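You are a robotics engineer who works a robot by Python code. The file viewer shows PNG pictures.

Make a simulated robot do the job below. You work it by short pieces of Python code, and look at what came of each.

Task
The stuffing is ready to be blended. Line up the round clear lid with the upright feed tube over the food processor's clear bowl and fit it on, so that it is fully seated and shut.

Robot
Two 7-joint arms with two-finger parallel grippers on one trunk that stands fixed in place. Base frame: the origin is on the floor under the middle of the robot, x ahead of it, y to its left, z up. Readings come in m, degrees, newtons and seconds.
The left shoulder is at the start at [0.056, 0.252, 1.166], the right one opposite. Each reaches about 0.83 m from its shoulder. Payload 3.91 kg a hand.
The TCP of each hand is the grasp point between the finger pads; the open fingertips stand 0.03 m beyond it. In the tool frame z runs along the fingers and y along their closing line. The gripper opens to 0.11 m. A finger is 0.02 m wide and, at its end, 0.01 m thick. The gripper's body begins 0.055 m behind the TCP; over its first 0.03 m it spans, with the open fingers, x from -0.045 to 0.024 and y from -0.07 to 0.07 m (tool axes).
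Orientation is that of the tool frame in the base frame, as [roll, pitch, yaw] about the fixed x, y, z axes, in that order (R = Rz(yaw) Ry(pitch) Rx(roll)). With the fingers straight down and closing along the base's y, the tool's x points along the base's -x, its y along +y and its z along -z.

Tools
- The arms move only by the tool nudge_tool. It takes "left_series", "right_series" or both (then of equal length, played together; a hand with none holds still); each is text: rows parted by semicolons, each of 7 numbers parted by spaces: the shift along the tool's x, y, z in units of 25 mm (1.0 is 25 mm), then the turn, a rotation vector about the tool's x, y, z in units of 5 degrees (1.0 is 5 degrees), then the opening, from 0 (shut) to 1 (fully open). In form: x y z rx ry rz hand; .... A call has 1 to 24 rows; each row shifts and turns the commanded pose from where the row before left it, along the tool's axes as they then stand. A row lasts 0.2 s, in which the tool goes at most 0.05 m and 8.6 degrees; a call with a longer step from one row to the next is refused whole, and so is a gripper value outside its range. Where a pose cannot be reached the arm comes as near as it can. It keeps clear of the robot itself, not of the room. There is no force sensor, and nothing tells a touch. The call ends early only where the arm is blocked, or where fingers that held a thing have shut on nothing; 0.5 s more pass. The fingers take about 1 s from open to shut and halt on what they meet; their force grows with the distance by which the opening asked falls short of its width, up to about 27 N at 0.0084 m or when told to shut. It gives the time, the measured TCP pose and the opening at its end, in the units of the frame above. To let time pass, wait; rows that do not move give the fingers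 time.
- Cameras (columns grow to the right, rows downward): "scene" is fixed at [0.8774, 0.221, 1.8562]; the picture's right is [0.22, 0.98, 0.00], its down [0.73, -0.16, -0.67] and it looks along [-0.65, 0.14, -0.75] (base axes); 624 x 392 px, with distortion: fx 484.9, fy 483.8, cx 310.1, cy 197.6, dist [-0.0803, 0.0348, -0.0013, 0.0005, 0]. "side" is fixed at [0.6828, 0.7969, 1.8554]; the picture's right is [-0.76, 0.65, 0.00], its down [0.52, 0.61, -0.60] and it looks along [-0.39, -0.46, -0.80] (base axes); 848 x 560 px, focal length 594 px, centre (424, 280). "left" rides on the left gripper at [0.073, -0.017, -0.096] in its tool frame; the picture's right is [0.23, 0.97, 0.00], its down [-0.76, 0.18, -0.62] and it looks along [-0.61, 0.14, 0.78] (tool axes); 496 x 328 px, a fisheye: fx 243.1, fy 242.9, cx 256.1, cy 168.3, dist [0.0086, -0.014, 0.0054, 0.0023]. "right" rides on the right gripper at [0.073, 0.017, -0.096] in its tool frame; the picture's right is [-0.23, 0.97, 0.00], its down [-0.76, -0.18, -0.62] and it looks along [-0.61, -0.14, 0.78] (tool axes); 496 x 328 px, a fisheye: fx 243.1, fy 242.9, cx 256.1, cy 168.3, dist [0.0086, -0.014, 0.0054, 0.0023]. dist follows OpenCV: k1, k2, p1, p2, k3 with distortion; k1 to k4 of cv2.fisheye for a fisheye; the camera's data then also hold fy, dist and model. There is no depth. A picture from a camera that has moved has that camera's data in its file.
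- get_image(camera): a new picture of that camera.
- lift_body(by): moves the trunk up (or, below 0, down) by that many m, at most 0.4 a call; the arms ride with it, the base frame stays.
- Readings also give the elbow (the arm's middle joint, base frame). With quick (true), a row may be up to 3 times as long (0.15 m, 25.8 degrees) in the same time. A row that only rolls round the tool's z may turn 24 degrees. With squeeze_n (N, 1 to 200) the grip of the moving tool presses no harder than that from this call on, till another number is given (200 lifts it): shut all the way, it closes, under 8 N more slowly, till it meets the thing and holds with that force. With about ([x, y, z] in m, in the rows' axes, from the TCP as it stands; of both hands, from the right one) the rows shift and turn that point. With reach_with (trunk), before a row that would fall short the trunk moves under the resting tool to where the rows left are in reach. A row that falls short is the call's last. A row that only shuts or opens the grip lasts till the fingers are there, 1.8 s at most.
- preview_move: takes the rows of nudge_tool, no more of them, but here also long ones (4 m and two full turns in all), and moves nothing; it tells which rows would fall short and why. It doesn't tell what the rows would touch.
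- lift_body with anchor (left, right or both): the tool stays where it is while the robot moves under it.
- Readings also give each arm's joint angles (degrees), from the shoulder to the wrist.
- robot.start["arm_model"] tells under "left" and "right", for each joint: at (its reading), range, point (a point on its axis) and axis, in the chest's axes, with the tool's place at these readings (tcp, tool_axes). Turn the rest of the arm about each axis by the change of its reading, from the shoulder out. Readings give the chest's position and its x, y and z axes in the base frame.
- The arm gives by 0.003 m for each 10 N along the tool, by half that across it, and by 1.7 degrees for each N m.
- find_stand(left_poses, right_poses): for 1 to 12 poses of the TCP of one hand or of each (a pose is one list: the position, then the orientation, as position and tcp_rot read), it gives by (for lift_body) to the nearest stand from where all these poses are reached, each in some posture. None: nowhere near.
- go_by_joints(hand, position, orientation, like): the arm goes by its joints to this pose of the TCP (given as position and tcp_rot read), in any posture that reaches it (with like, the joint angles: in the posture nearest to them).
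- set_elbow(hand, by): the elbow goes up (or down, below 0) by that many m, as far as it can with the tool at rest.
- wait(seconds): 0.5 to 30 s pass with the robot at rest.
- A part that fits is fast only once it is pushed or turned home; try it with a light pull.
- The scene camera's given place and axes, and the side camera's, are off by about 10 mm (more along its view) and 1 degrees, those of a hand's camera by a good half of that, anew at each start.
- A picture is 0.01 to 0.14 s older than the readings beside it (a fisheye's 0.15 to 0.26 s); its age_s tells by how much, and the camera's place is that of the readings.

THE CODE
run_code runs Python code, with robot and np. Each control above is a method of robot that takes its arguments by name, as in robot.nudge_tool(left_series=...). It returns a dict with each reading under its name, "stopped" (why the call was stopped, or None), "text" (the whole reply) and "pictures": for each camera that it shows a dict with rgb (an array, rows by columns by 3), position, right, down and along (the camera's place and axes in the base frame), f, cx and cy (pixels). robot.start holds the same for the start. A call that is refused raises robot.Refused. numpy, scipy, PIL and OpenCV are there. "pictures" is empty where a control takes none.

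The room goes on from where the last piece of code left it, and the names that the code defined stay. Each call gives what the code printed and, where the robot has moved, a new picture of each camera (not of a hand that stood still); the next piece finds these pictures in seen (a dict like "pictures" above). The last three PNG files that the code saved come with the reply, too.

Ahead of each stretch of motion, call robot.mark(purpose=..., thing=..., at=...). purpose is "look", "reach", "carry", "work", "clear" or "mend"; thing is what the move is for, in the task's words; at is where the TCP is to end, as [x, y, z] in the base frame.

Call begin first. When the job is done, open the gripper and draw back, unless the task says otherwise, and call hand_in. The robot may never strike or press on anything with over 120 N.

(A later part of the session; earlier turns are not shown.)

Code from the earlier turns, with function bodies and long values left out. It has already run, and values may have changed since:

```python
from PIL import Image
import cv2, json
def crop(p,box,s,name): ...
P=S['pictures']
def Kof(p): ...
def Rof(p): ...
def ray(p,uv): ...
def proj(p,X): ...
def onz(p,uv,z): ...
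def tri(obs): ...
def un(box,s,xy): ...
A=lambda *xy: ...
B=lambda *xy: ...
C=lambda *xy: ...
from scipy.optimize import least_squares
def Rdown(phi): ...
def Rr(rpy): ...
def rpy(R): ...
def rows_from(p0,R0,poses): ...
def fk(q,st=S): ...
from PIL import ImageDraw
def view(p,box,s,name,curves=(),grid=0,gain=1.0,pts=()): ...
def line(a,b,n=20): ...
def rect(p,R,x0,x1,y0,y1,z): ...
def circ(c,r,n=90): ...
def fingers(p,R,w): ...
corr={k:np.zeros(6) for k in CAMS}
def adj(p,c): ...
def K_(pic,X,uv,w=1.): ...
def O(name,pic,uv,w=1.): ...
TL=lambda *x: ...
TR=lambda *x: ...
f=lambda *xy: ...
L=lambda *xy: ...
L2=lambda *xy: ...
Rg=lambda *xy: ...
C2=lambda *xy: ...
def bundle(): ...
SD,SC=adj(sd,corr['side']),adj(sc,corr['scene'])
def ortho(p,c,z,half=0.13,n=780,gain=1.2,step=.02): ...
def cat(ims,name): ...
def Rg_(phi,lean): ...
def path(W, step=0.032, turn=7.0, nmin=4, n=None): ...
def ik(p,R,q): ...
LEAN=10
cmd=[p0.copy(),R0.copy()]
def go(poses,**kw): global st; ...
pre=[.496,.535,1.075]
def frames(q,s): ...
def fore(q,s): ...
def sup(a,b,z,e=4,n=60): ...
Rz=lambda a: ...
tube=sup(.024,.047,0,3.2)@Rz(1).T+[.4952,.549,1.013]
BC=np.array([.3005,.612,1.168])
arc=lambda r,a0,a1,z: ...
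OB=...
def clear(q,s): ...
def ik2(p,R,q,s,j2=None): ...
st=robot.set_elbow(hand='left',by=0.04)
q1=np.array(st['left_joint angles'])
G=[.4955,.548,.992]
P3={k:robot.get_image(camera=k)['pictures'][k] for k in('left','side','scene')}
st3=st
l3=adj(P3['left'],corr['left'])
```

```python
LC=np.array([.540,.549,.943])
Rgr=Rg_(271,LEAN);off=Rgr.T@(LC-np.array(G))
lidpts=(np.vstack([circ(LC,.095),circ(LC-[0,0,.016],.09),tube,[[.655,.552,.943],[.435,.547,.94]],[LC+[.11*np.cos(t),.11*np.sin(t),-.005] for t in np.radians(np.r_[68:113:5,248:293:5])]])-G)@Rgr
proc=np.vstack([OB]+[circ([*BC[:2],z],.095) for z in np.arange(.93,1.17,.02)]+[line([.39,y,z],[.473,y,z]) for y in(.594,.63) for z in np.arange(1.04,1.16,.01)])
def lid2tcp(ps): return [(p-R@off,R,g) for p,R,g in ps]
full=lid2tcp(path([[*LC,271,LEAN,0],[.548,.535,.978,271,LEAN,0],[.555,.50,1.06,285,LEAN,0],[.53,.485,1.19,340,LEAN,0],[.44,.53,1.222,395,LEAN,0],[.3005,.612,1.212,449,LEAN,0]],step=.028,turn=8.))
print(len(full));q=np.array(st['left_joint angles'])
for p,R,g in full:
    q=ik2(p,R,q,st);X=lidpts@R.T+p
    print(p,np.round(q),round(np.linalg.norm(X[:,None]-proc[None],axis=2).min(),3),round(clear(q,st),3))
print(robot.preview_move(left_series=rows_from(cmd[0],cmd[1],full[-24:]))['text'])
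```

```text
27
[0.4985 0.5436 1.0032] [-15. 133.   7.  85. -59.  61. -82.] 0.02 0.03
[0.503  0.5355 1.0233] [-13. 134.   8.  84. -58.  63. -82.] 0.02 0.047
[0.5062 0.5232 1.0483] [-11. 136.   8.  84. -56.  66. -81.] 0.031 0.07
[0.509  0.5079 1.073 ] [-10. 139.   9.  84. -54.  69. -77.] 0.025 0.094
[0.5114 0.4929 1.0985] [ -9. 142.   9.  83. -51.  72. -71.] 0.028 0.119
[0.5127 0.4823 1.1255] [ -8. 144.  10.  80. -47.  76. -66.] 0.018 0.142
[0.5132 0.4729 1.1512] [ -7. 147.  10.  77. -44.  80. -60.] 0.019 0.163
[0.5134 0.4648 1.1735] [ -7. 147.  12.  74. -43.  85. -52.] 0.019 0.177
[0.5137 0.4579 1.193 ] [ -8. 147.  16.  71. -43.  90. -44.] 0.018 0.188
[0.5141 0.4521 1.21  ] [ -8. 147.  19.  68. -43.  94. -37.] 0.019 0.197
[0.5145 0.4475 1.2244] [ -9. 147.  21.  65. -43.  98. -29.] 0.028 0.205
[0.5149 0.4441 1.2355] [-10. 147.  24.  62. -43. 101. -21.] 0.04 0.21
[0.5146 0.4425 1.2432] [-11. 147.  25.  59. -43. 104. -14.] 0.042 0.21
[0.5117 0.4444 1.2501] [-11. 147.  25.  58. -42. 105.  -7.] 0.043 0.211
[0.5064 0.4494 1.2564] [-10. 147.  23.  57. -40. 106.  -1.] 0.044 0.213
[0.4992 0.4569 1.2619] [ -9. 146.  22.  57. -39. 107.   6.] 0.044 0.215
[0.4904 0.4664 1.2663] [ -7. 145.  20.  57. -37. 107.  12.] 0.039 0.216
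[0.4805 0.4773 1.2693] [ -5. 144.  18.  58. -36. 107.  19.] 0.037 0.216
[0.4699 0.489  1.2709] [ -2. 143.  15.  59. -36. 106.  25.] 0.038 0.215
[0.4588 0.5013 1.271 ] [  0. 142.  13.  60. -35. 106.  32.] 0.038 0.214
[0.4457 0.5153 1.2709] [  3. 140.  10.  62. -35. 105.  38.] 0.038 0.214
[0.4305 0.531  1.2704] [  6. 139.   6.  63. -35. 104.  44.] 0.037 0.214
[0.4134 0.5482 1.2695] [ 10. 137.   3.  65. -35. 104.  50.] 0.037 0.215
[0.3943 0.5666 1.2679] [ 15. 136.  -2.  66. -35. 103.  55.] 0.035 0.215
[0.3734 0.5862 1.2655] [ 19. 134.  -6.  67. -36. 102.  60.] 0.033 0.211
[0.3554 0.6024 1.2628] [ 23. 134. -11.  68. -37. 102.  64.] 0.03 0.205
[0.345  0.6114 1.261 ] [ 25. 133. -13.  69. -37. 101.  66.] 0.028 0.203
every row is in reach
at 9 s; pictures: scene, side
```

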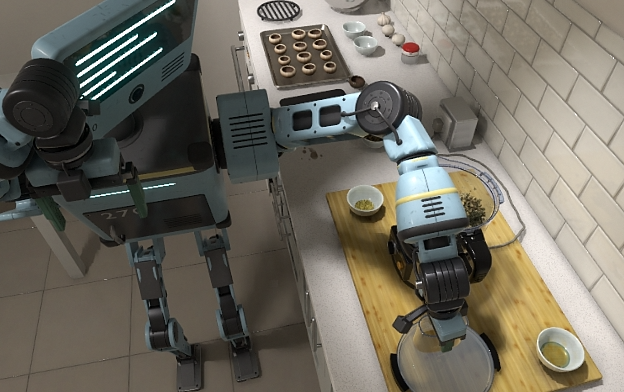

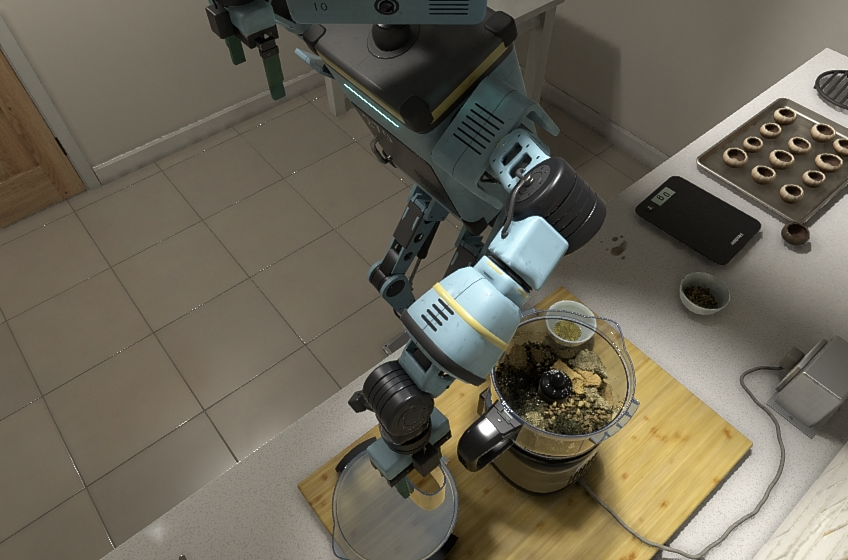

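```python
full=lid2tcp(path([[*LC,271,LEAN,0],[.549,.533,.978,271,LEAN,0],[.560,.49,1.06,285,LEAN,0],[.535,.475,1.19,340,LEAN,0],[.44,.53,1.222,395,LEAN,0],[.3005,.612,1.212,449,LEAN,0]],step=.028,turn=8.))
print(len(full),min(np.linalg.norm((lidpts@R.T+p)[:,None]-proc[None],axis=2).min() for p,R,g in full[2:]))
robot.mark(purpose='carry',thing="clear lid, to the food processor's bowl",at=[.345,.611,1.22])
go(full[:4]);
view(seen['left'],(50,0,400,230),4,None);
```

```text
27 0.028465895503863914
time: 10.0
left_position: [0.5106, 0.5036, 1.0707]
left_tcp_rot: [179.6, 10.0, -84.3]
left_gripper_width: 0.0518
left_joint angles: [-12.2, 134.5, 16.1, 83.5, -59.7, 73.1, -74.2]
left_elbow: [0.2202, 0.4862, 1.3439]
right_position: [0.3653, 0.0059, 1.344]
right_tcp_rot: [180.0, 0.1, -180.0]
right_gripper_width: 0.1101
right_joint angles: [153.8, 6.4, -74.9, 75.0, -52.9, 115.1, -97.4]
right_elbow: [0.3095, -0.2621, 1.3858]
left joints allow a turn about the tool's z of: [100.0, -250.0]
trunk travel left (down, up): [-0.427, 0.087]
chest position: [0.0374, 0.0009, 1.1748]
chest axes: [[0.915, 0.0, -0.4034], [0.0, 1.0, 0.0], [0.4034, 0.0, 0.915]]
err mm [-1.706   0.8946  0.3993] deg [-0.0401  0.3919 -0.2242]
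at 10 s; pictures: scene, left, side
```

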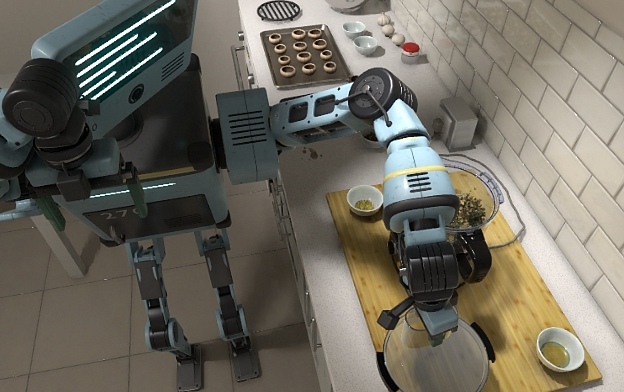

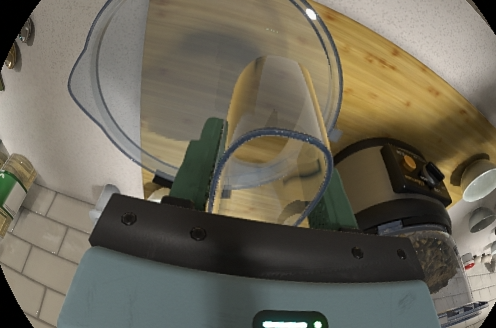

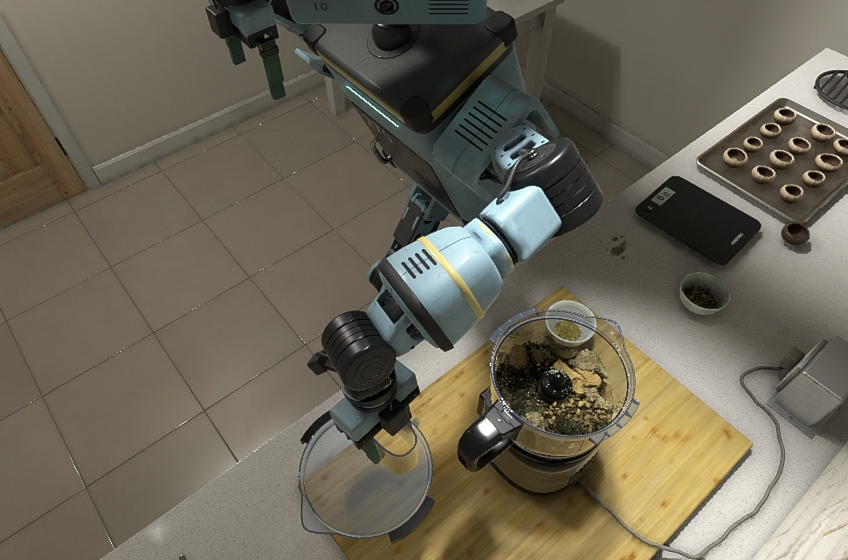

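```python
P4=dict(seen);st4=st
go(full[4:]);
```

```text
time: 15.0
left_position: [0.3436, 0.6124, 1.2613]
left_tcp_rot: [180.0, 10.2, 89.0]
left_gripper_width: 0.0518
left_joint angles: [26.2, 130.3, -9.1, 68.1, -40.7, 103.5, 68.3]
left_elbow: [0.0796, 0.5099, 1.3812]
right_position: [0.3654, 0.006, 1.344]
right_tcp_rot: [180.0, 0.0, -180.0]
right_gripper_width: 0.1101
right_joint angles: [153.8, 6.3, -74.8, 74.9, -52.9, 115.2, -97.4]
right_elbow: [0.3095, -0.2621, 1.3858]
left joints allow a turn about the tool's z of: [250.0, -120.0]
trunk travel left (down, up): [-0.427, 0.087]
chest position: [0.0376, 0.0011, 1.1743]
chest axes: [[0.9146, -0.0001, -0.4043], [0.0, 1.0, -0.0002], [0.4043, 0.0002, 0.9146]]
err mm [-1.4078  0.9536  0.3   ] deg [-0.2     0.0035  0.    ]
at 15 s; pictures: scene, left, side
```

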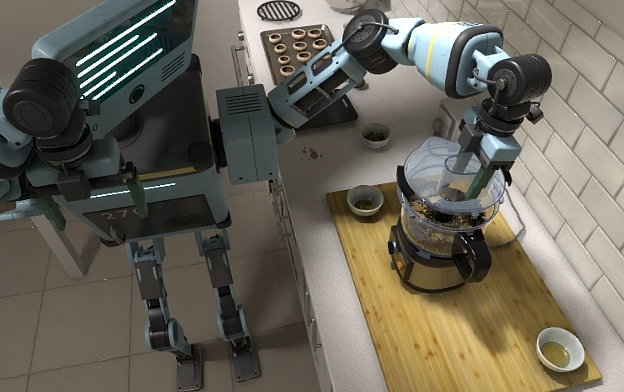

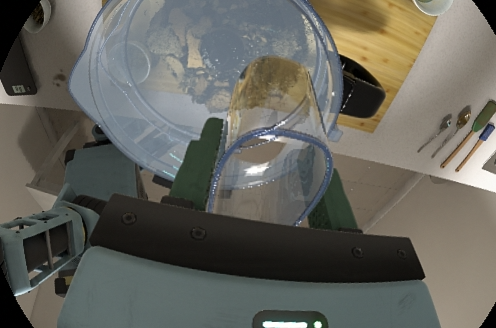

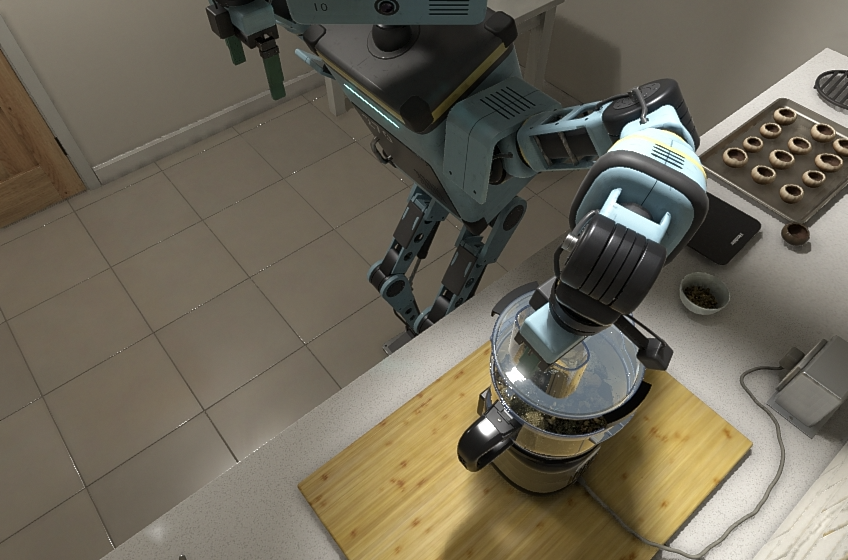

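```python
P5=dict(seen);st5=st
def pose(s): return np.array(s['left_position']),Rr(s['left_tcp_rot'])
pg,Rgm=pose(st3)
def held(X,s):
    p,R=pose(s);return (np.array(X)-pg)@Rgm@R.T+p
print(held([LC],st))
cv=[(held(circ(LC,.094),st),'yellow'),(circ(BC,.092),'red')]
sd5,sc5,l5=[adj(P5[k],corr[k]) for k in('side','scene','left')]
view(sd5,(450,270,680,480),5.5,'a.png',cv,gain=1.2)
view(sc5,(380,120,530,270),7,'b.png',cv,gain=1.2)
view(l5,(50,0,400,230),4,'c.png',cv)
```

```text
[[0.2986 0.6136 1.2112]]
at 15 s; pictures: a.png, b.png, c.png
```

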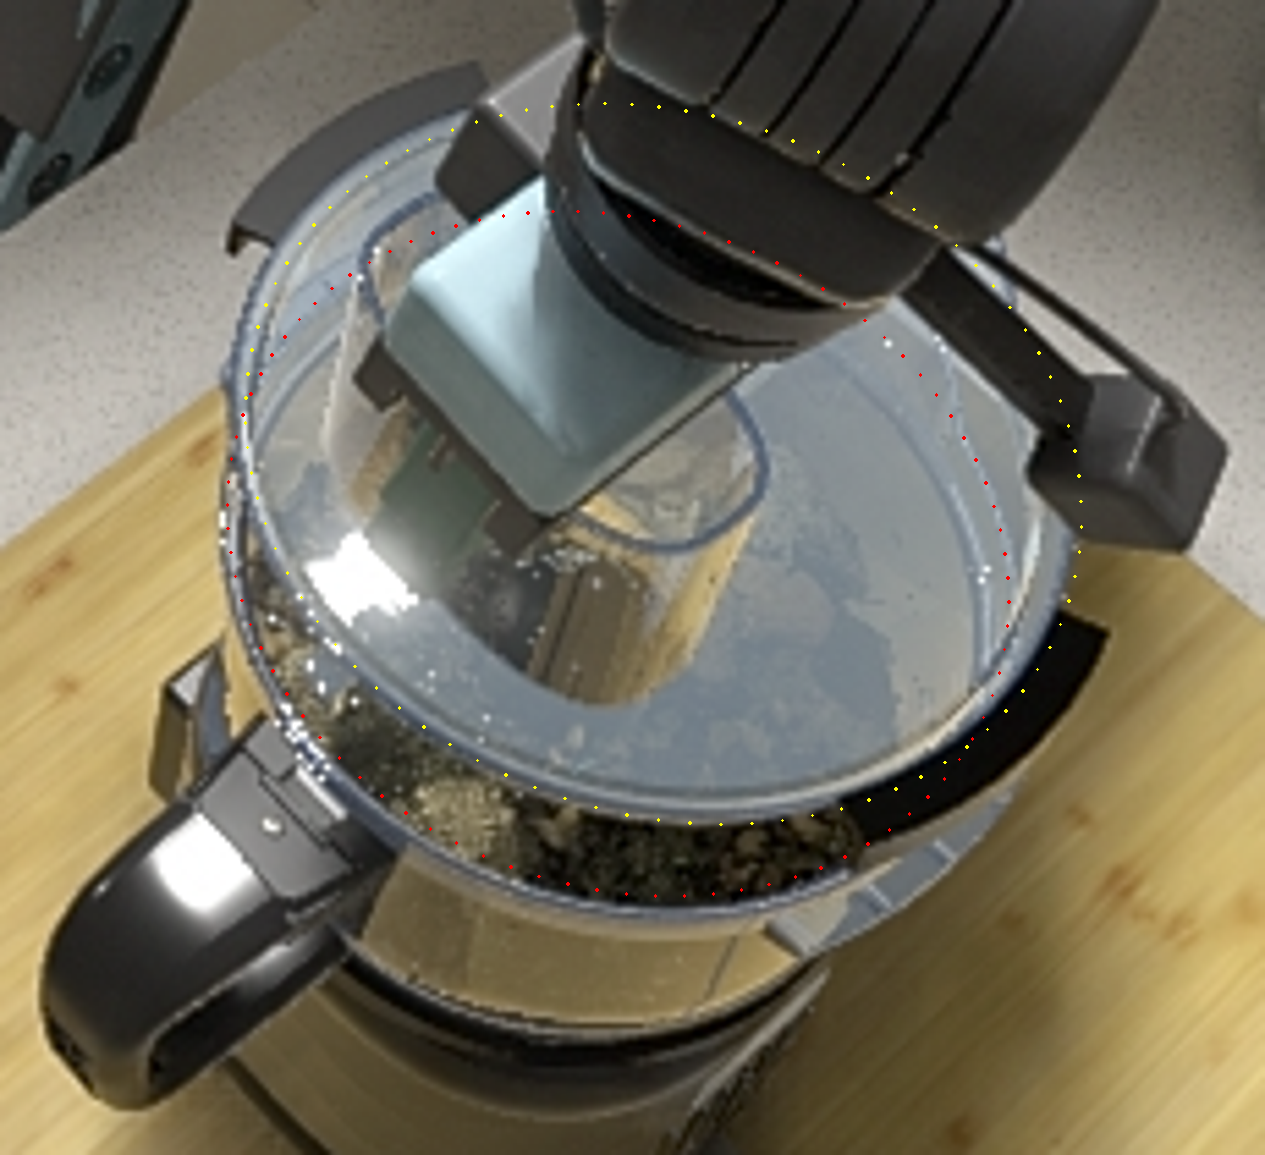

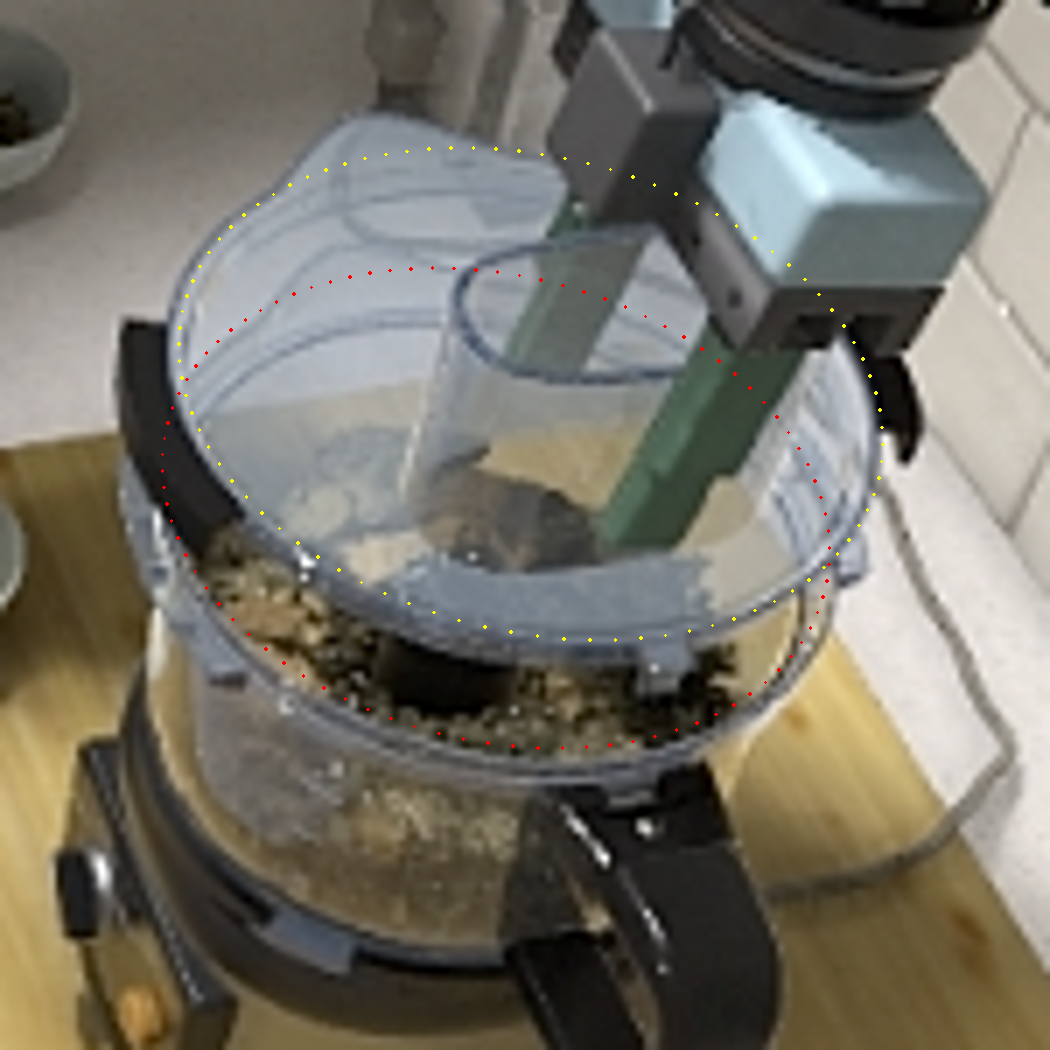

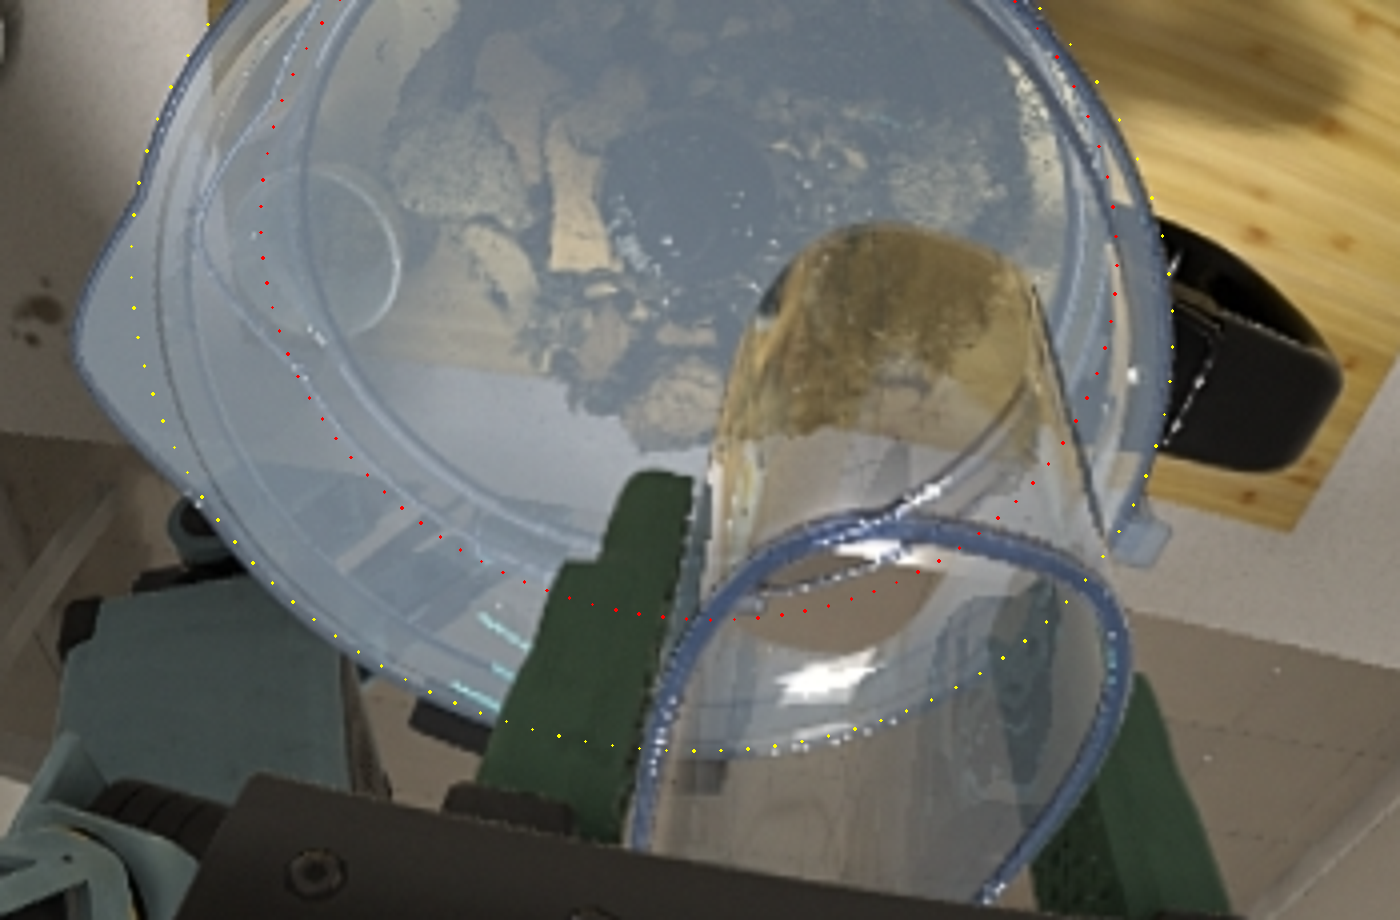

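```python
def fitcirc(data,c0,r0,tilt=False):
    def res(v):
        c=v[:3];n=np.array([v[4],v[5],1.]) if tilt else np.array([0,0,1.]);o=[]
        for p,U in data:
            d=ray(p,U);t=((c-p['position'])@n)/(d@n);X=p['position']+d*t[:,None];o+=list((np.linalg.norm(X-c,axis=1)-v[3])*1000)
        return np.array(o)
    s=least_squares(res,np.r_[c0,r0,[0,0] if tilt else []],x_scale=.01);print(s.x[:4],np.degrees(s.x[4:]),'rms',round(s.fun.std(),2));return s.x
bs=[A(*x) for x in [(490,156),(560,152),(620,157),(965,450),(976,520),(968,590),(935,665),(880,725),(820,760),(750,778),(680,783),(600,777),(520,757),(440,720),(253,430),(258,370),(275,310),(320,245),(380,197),(440,168)]]
bc=[C(*x) for x in [(222,200),(250,160),(540,133),(600,165),(660,220),(690,280),(695,330),(670,390),(620,430),(550,452),(480,456),(400,445),(330,420),(270,380),(230,330),(214,260)]]
vb=fitcirc([(SD,bs),(SC,bc)],BC,.092);fitcirc([(SD,bs),(SC,bc)],BC,.092,True)
ls=[un((450,270),5.5,x) for x in [(470,107),(400,135),(330,183),(280,243),(248,305),(234,370),(238,450),(258,530),(300,610),(360,683),(440,745),(530,787),(620,810),(710,815),(800,806),(880,779),(950,738),(1010,680),(1050,610),(1068,550)]]
lc=[un((380,120),7,x) for x in [(240,210),(195,260),(174,320),(177,390),(205,460),(250,520),(320,578),(400,617),(500,640),(600,645),(700,632),(780,600),(840,550),(872,490),(875,420),(850,340)]]
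vl=fitcirc([(sd5,ls),(sc5,lc)],[.3,.612,1.21],.094);fitcirc([(sd5,ls),(sc5,lc)],[.3,.612,1.21],.094,True)
def ortho2(p,v,rs,half=.125,n=800):
    im=ortho(p,v[:2],v[2],half,n,step=.04);d=ImageDraw.Draw(im)
    for r in rs:
        for X in circ([0,0,0],r,72):
            x,y=(X[:2]+half)/(2*half)*(n-1);d.ellipse([x-1,y-1,x+1,y+1],fill='red')
    return im
cat([ortho2(SD,vb,[vb[3]]),ortho2(SC,vb,[vb[3]])],'a.png')
cat([ortho2(sd5,vl,[vl[3]]),ortho2(sc5,vl,[vl[3]])],'b.png')
cat([ortho2(l5,vb,[vb[3]]),ortho2(l5,vl,[vl[3]])],'c.png')
```

```text
[0.299  0.6126 1.1571 0.095 ] [] rms 1.58
[0.299  0.6125 1.157  0.0952] [-0.4187 -0.1465] rms 1.57
[0.3001 0.6102 1.2119 0.0946] [] rms 0.83
[0.3001 0.6103 1.2133 0.0942] [ 1.8274 -0.4398] rms 0.62
at 15 s; pictures: a.png, b.png, c.png
```

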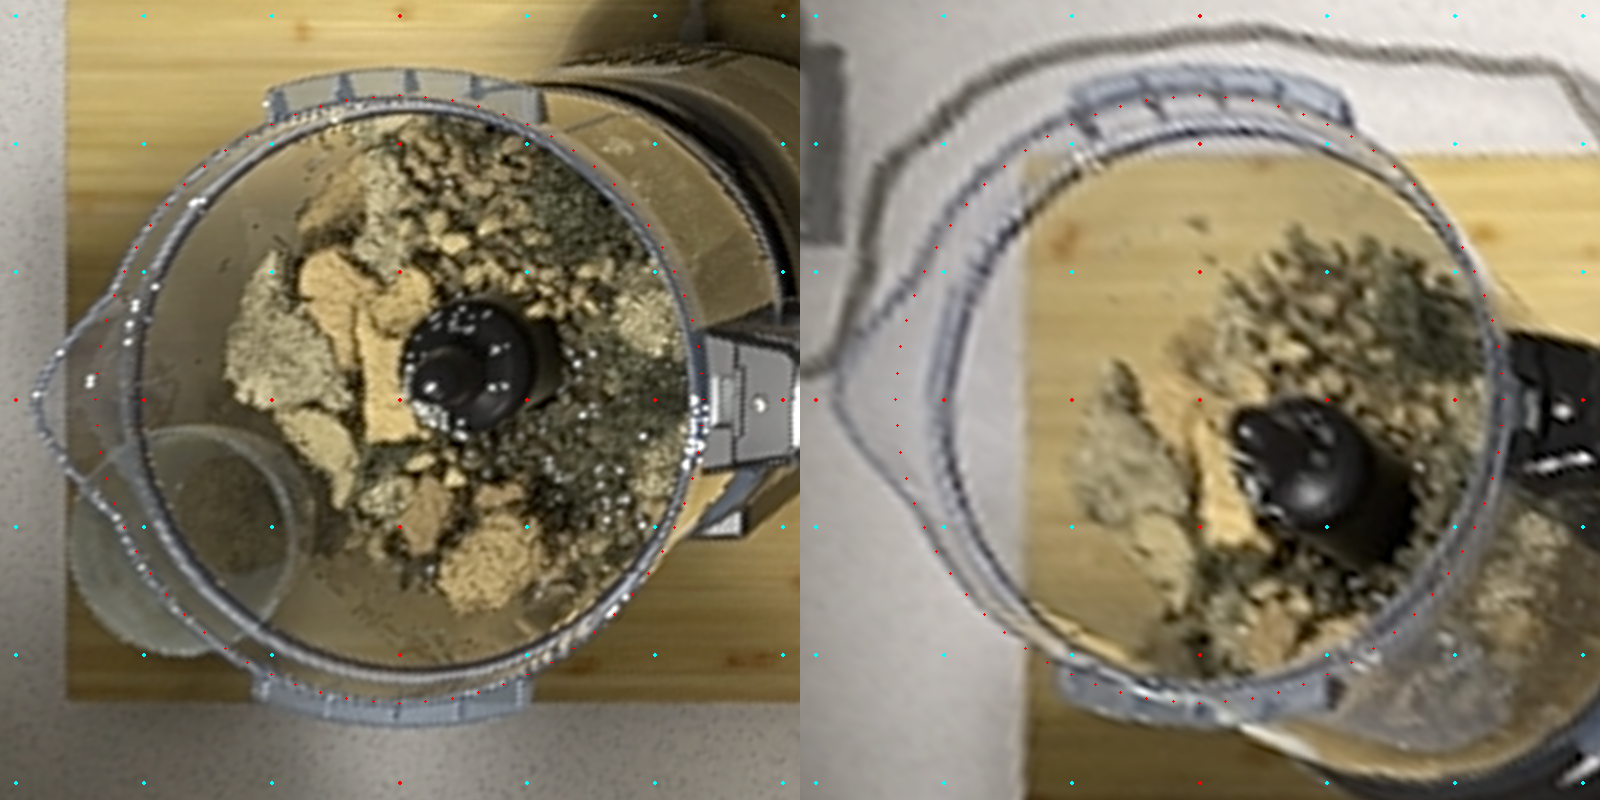

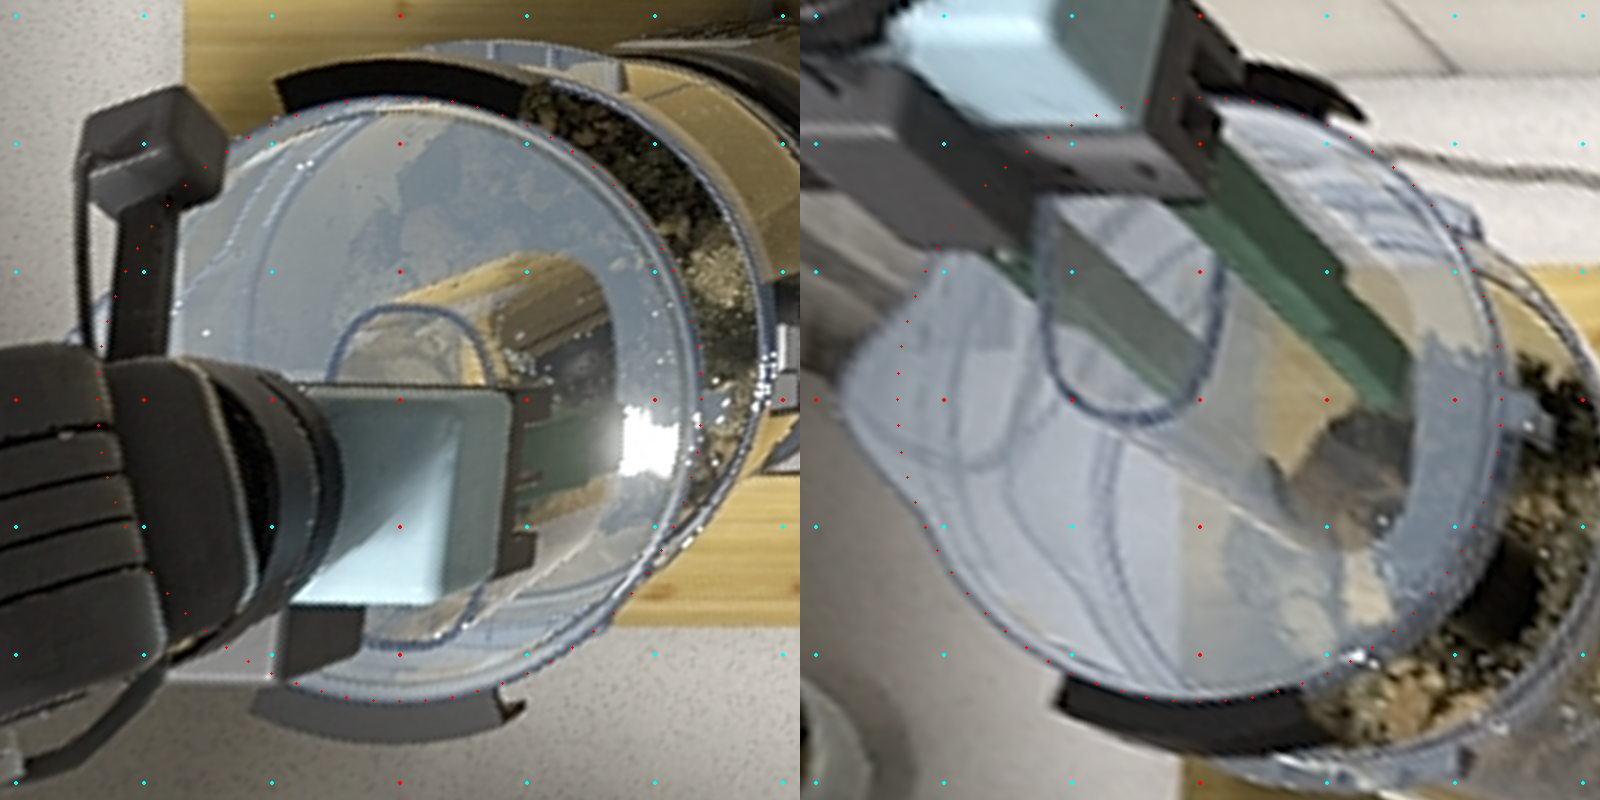

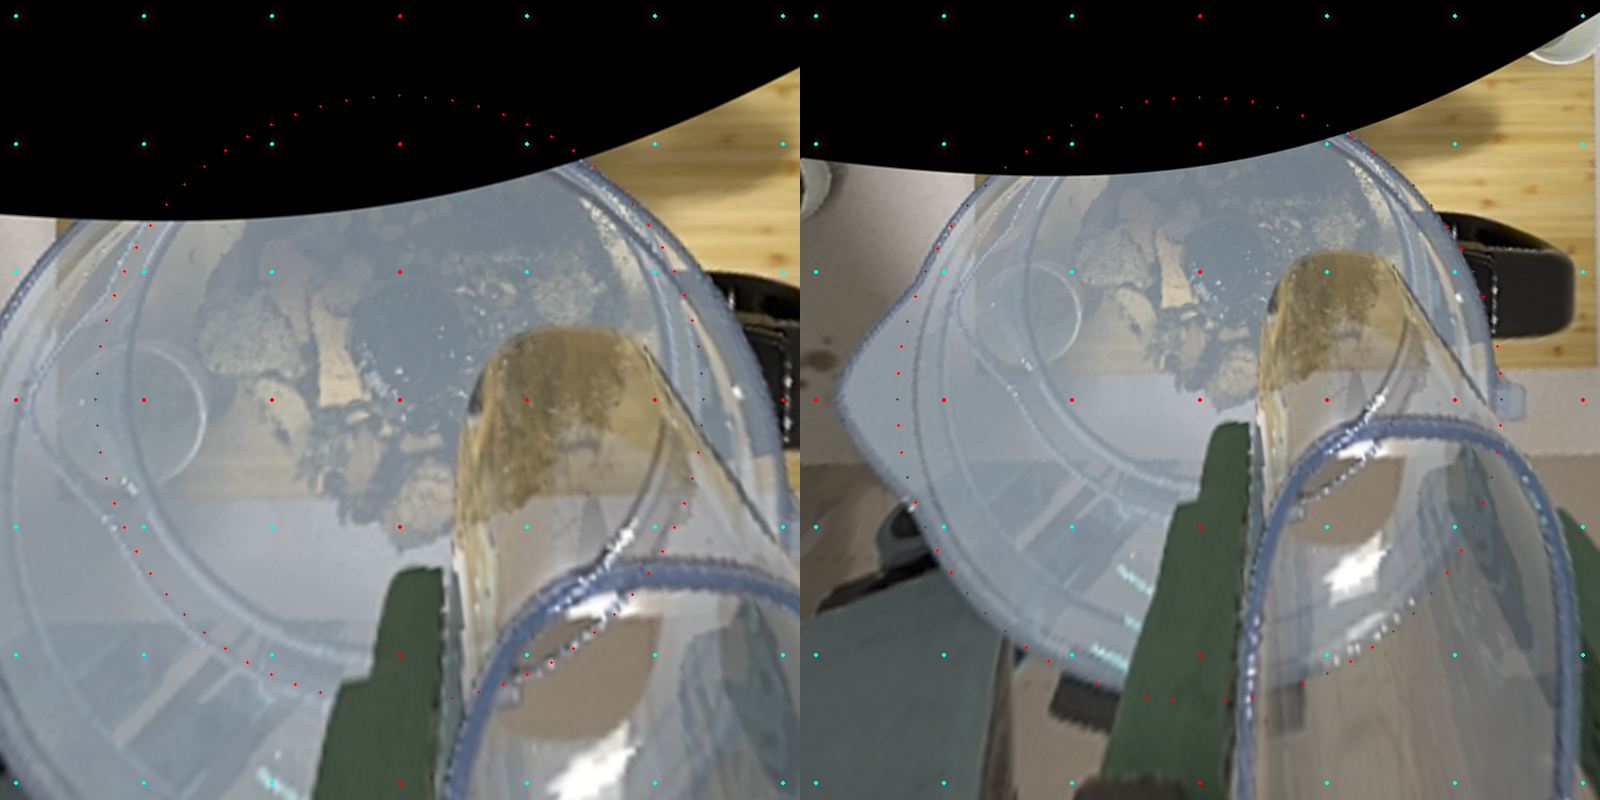

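```python
def polar(p,c,r0=.075,r1=.118,ppm=6,W=1440):
    rs=np.arange(r1,r0,-.001/ppm);t=np.linspace(0,2*np.pi,W,endpoint=False)-np.radians(30)
    T,R=np.meshgrid(t,rs);X=np.c_[c[0]+(R*np.cos(T)).ravel(),c[1]+(R*np.sin(T)).ravel(),np.full(T.size,c[2])]
    u=proj(p,X).astype(np.float32).reshape(*T.shape,2);im=Image.fromarray(cv2.remap(p['rgb'],u[...,0],u[...,1],cv2.INTER_CUBIC));d=ImageDraw.Draw(im)
    for r in(.08,.09,.1,.11):
        for a in range(0,360,10):
            x=a/360*W;y=(r1-r)*1000*ppm;d.ellipse([x-1,y-1,x+1,y+1],fill='red' if (a-30)%90 else 'cyan')
    return im
def vcat(ims,name):
    W=Image.new('RGB',(max(i.width for i in ims),sum(i.height+4 for i in ims)));y=0
    for i in ims:W.paste(i,(0,y));y+=i.height+4
    W.save(name)
L0=adj(P['left'],corr['left'])
c=[.3005,.612,1.162]
vcat([polar(p,c) for p in(SD,SC,L0,l5)],'a.png')
c=[.3005,.612,1.148]
vcat([polar(p,c) for p in(SD,SC,L0,l5)],'b.png')
c=[.300,.6105,1.213]
vcat([polar(p,c) for p in(sd5,sc5,l5)],'c.png')
```

```text
at 15 s; pictures: a.png, b.png, c.png
```

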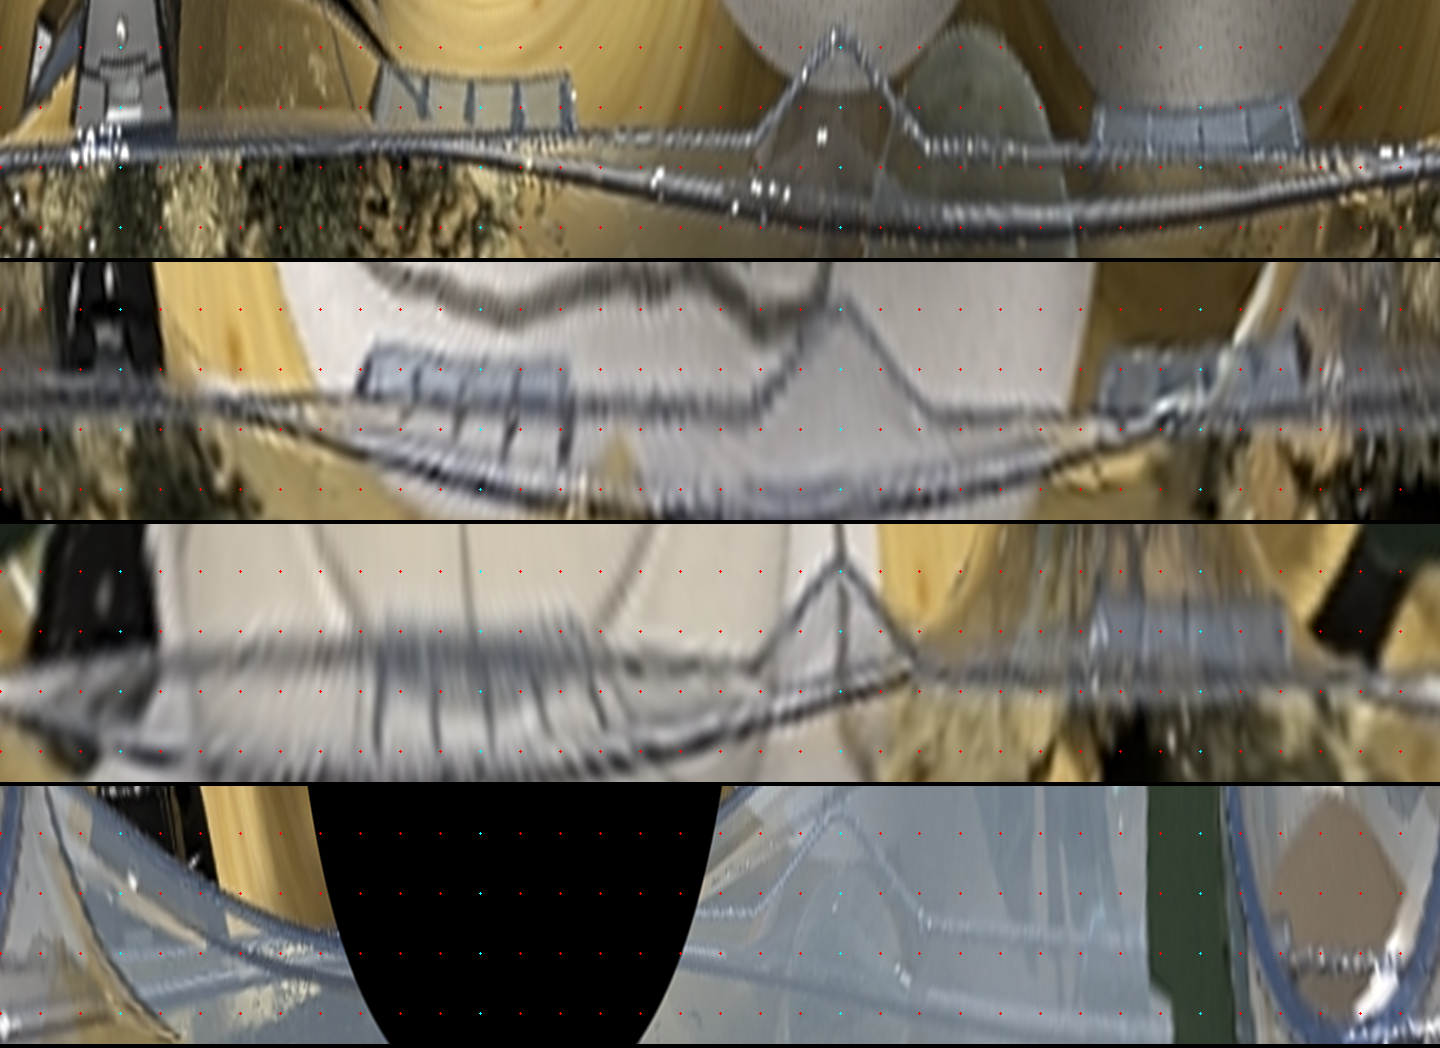

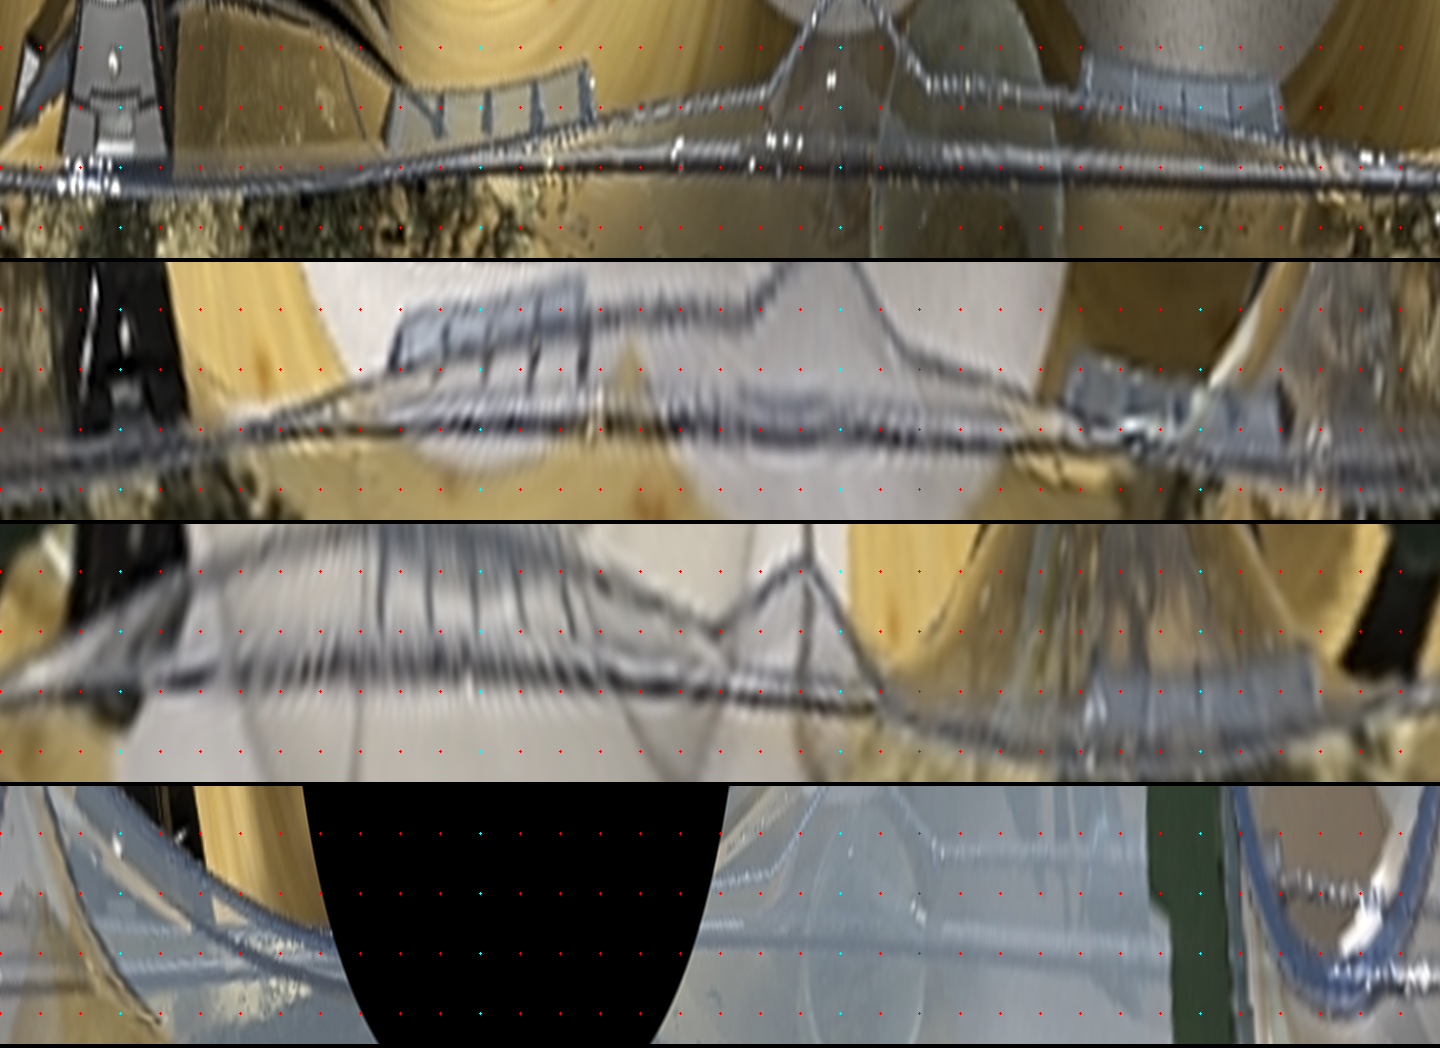

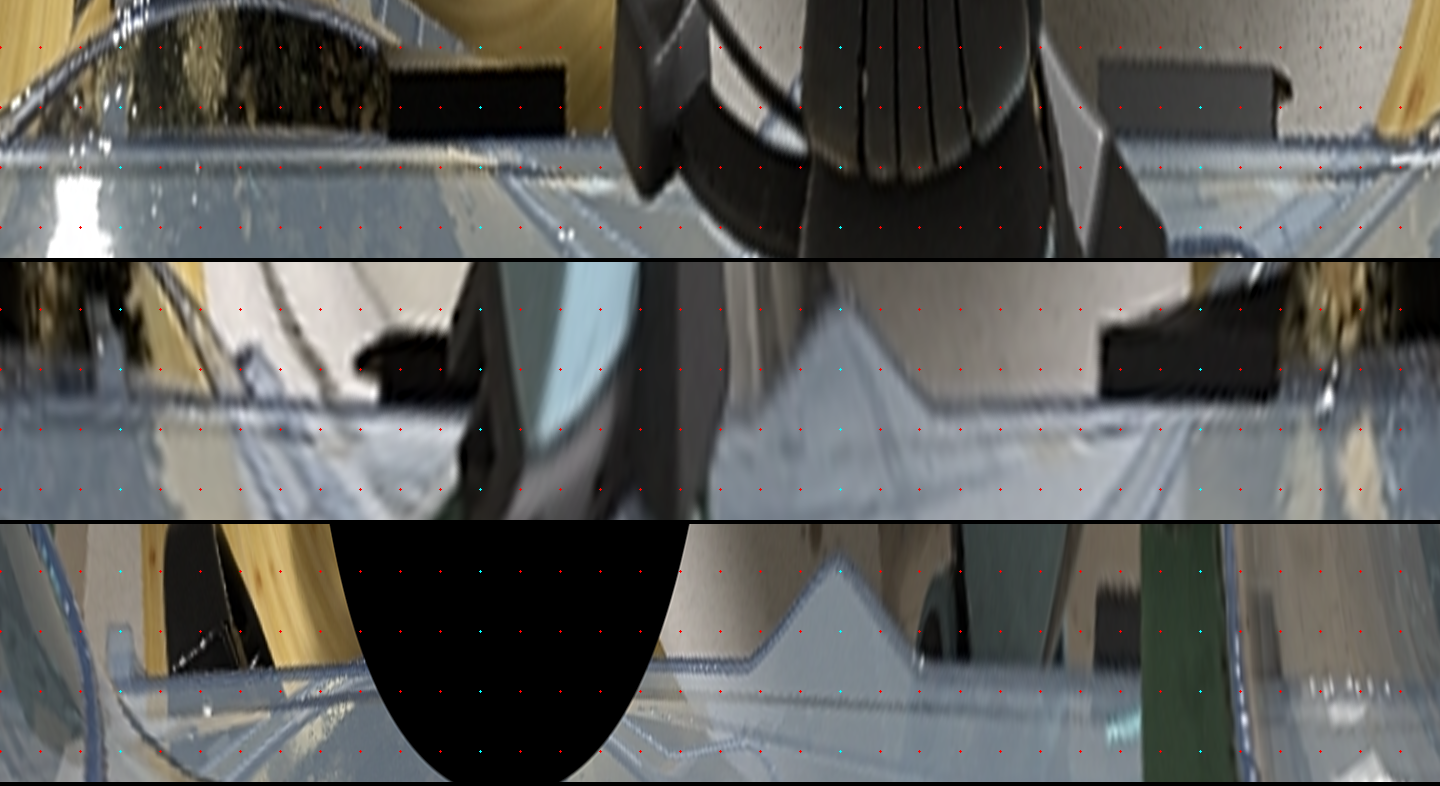

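```python
def pp(p,c,pts,o):
    a=np.array(pts,float);t=np.radians(a[:,0]/4-30);r=.118-(a[:,1]-o)/6000
    return p,proj(p,np.c_[c[0]+r*np.cos(t),c[1]+r*np.sin(t),0*t+c[2]])
c=[.3005,.612,1.162]
b1=pp(SD,c,[(0,158),(200,147),(300,142),(400,140),(500,138),(600,136),(700,137),(950,147),(1050,151),(1200,153),(1350,154)],0)
b2=pp(SC,c,[(0,402),(100,400),(200,402),(300,400),(400,400),(600,406),(700,408),(950,415),(1050,414),(1250,410),(1400,405)],262)
b3=pp(L0,c,[(200,660),(300,652),(650,662),(740,668),(950,680),(1050,680),(1300,675)],524)
b4=pp(l5,c,[(30,966),(150,952),(720,912),(960,923),(1100,935),(1330,960)],786)
c=[.300,.6105,1.213]
a1=pp(sd5,c,[(50,148),(200,143),(350,142),(500,143),(600,143),(1200,141),(1350,143)],0)
a2=pp(sc5,c,[(200,402),(300,406),(420,408),(950,405),(1050,403),(1200,400),(1400,398)],262)
a4=pp(l5,c,[(150,680),(250,675),(340,671),(680,665),(740,665),(1000,668),(1100,672),(1340,685)],524)
for b,a in [([b1,b2],[a1,a2]),([b1,b2,b4],[a1,a2,a4]),([b2,b4],[a2,a4])]:
    vb=fitcirc(b,BC,.093);vl=fitcirc(a,c,.094);print('   diff',(vb-vl)*1000)
fitcirc([b1,b2,b4],BC,.093,True);fitcirc([a1,a2,a4],c,.093,True)
```

```text
[0.2997 0.6133 1.1606 0.094 ] [] rms 0.57
[0.2995 0.6103 1.212  0.0943] [] rms 0.31
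   diff [  0.2817   2.9502 -51.3884  -0.3711]
[0.2982 0.6133 1.1594 0.0943] [] rms 1.03
[0.2988 0.6103 1.2114 0.0944] [] rms 0.44
   diff [ -0.6326   2.9868 -52.0917  -0.1514]
[0.2979 0.614  1.1589 0.0947] [] rms 1.14
[0.2987 0.6105 1.2114 0.0944] [] rms 0.45
   diff [ -0.8863   3.4605 -52.518    0.238 ]
[0.2988 0.6134 1.1599 0.0936] [1.0854 0.2548] rms 0.89
[0.2991 0.6104 1.2117 0.0942] [ 0.495  -0.0298] rms 0.35
at 15 s; pictures: none, as the robot has not moved
```

```python
H=cmd[0].copy();print(H)
T=H+[0,.003,0]
robot.mark(purpose='carry',thing="clear lid, onto the bowl's rim",at=[float(T[0]),float(T[1]),1.212])
go(path([[*H,449,LEAN,0],[T[0],T[1],1.229,449,LEAN,0]],step=.009));
def show():
    a,b,c_=[adj(robot.get_image(camera=k)['pictures'][k],corr[k]) for k in('side','scene','left')]
    view(a,(450,280,670,480),5.5,'a.png',gain=1.2);view(b,(380,130,530,280),7,'b.png',gain=1.2);view(c_,(50,0,400,230),4,'c.png')
    return a,b,c_
V6=show();st6=st
```

```text
[0.345  0.6114 1.261 ]
time: 16.6
left_position: [0.3449, 0.6154, 1.2302]
left_tcp_rot: [-179.9, 10.2, 88.9]
left_gripper_width: 0.0518
left_joint angles: [28.0, 128.0, -11.8, 72.5, -42.5, 99.5, 69.2]
left_elbow: [0.0727, 0.5167, 1.3671]
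right_position: [0.3654, 0.0059, 1.3441]
right_tcp_rot: [180.0, 0.1, -180.0]
right_gripper_width: 0.1101
right_joint angles: [153.8, 6.3, -74.8, 74.9, -52.9, 115.2, -97.4]
right_elbow: [0.3095, -0.2621, 1.3858]
left joints allow a turn about the tool's z of: [250.0, -120.0]
trunk travel left (down, up): [-0.427, 0.087]
chest position: [0.0376, 0.001, 1.1743]
chest axes: [[0.9146, 0.0, -0.4043], [0.0, 1.0, -0.0001], [0.4043, 0.0001, 0.9146]]
err mm [-0.1078  0.9536  1.2   ] deg [-0.1982  0.1021 -0.1175]
at 17 s; pictures: scene, left, side, a.png, b.png, c.png
```

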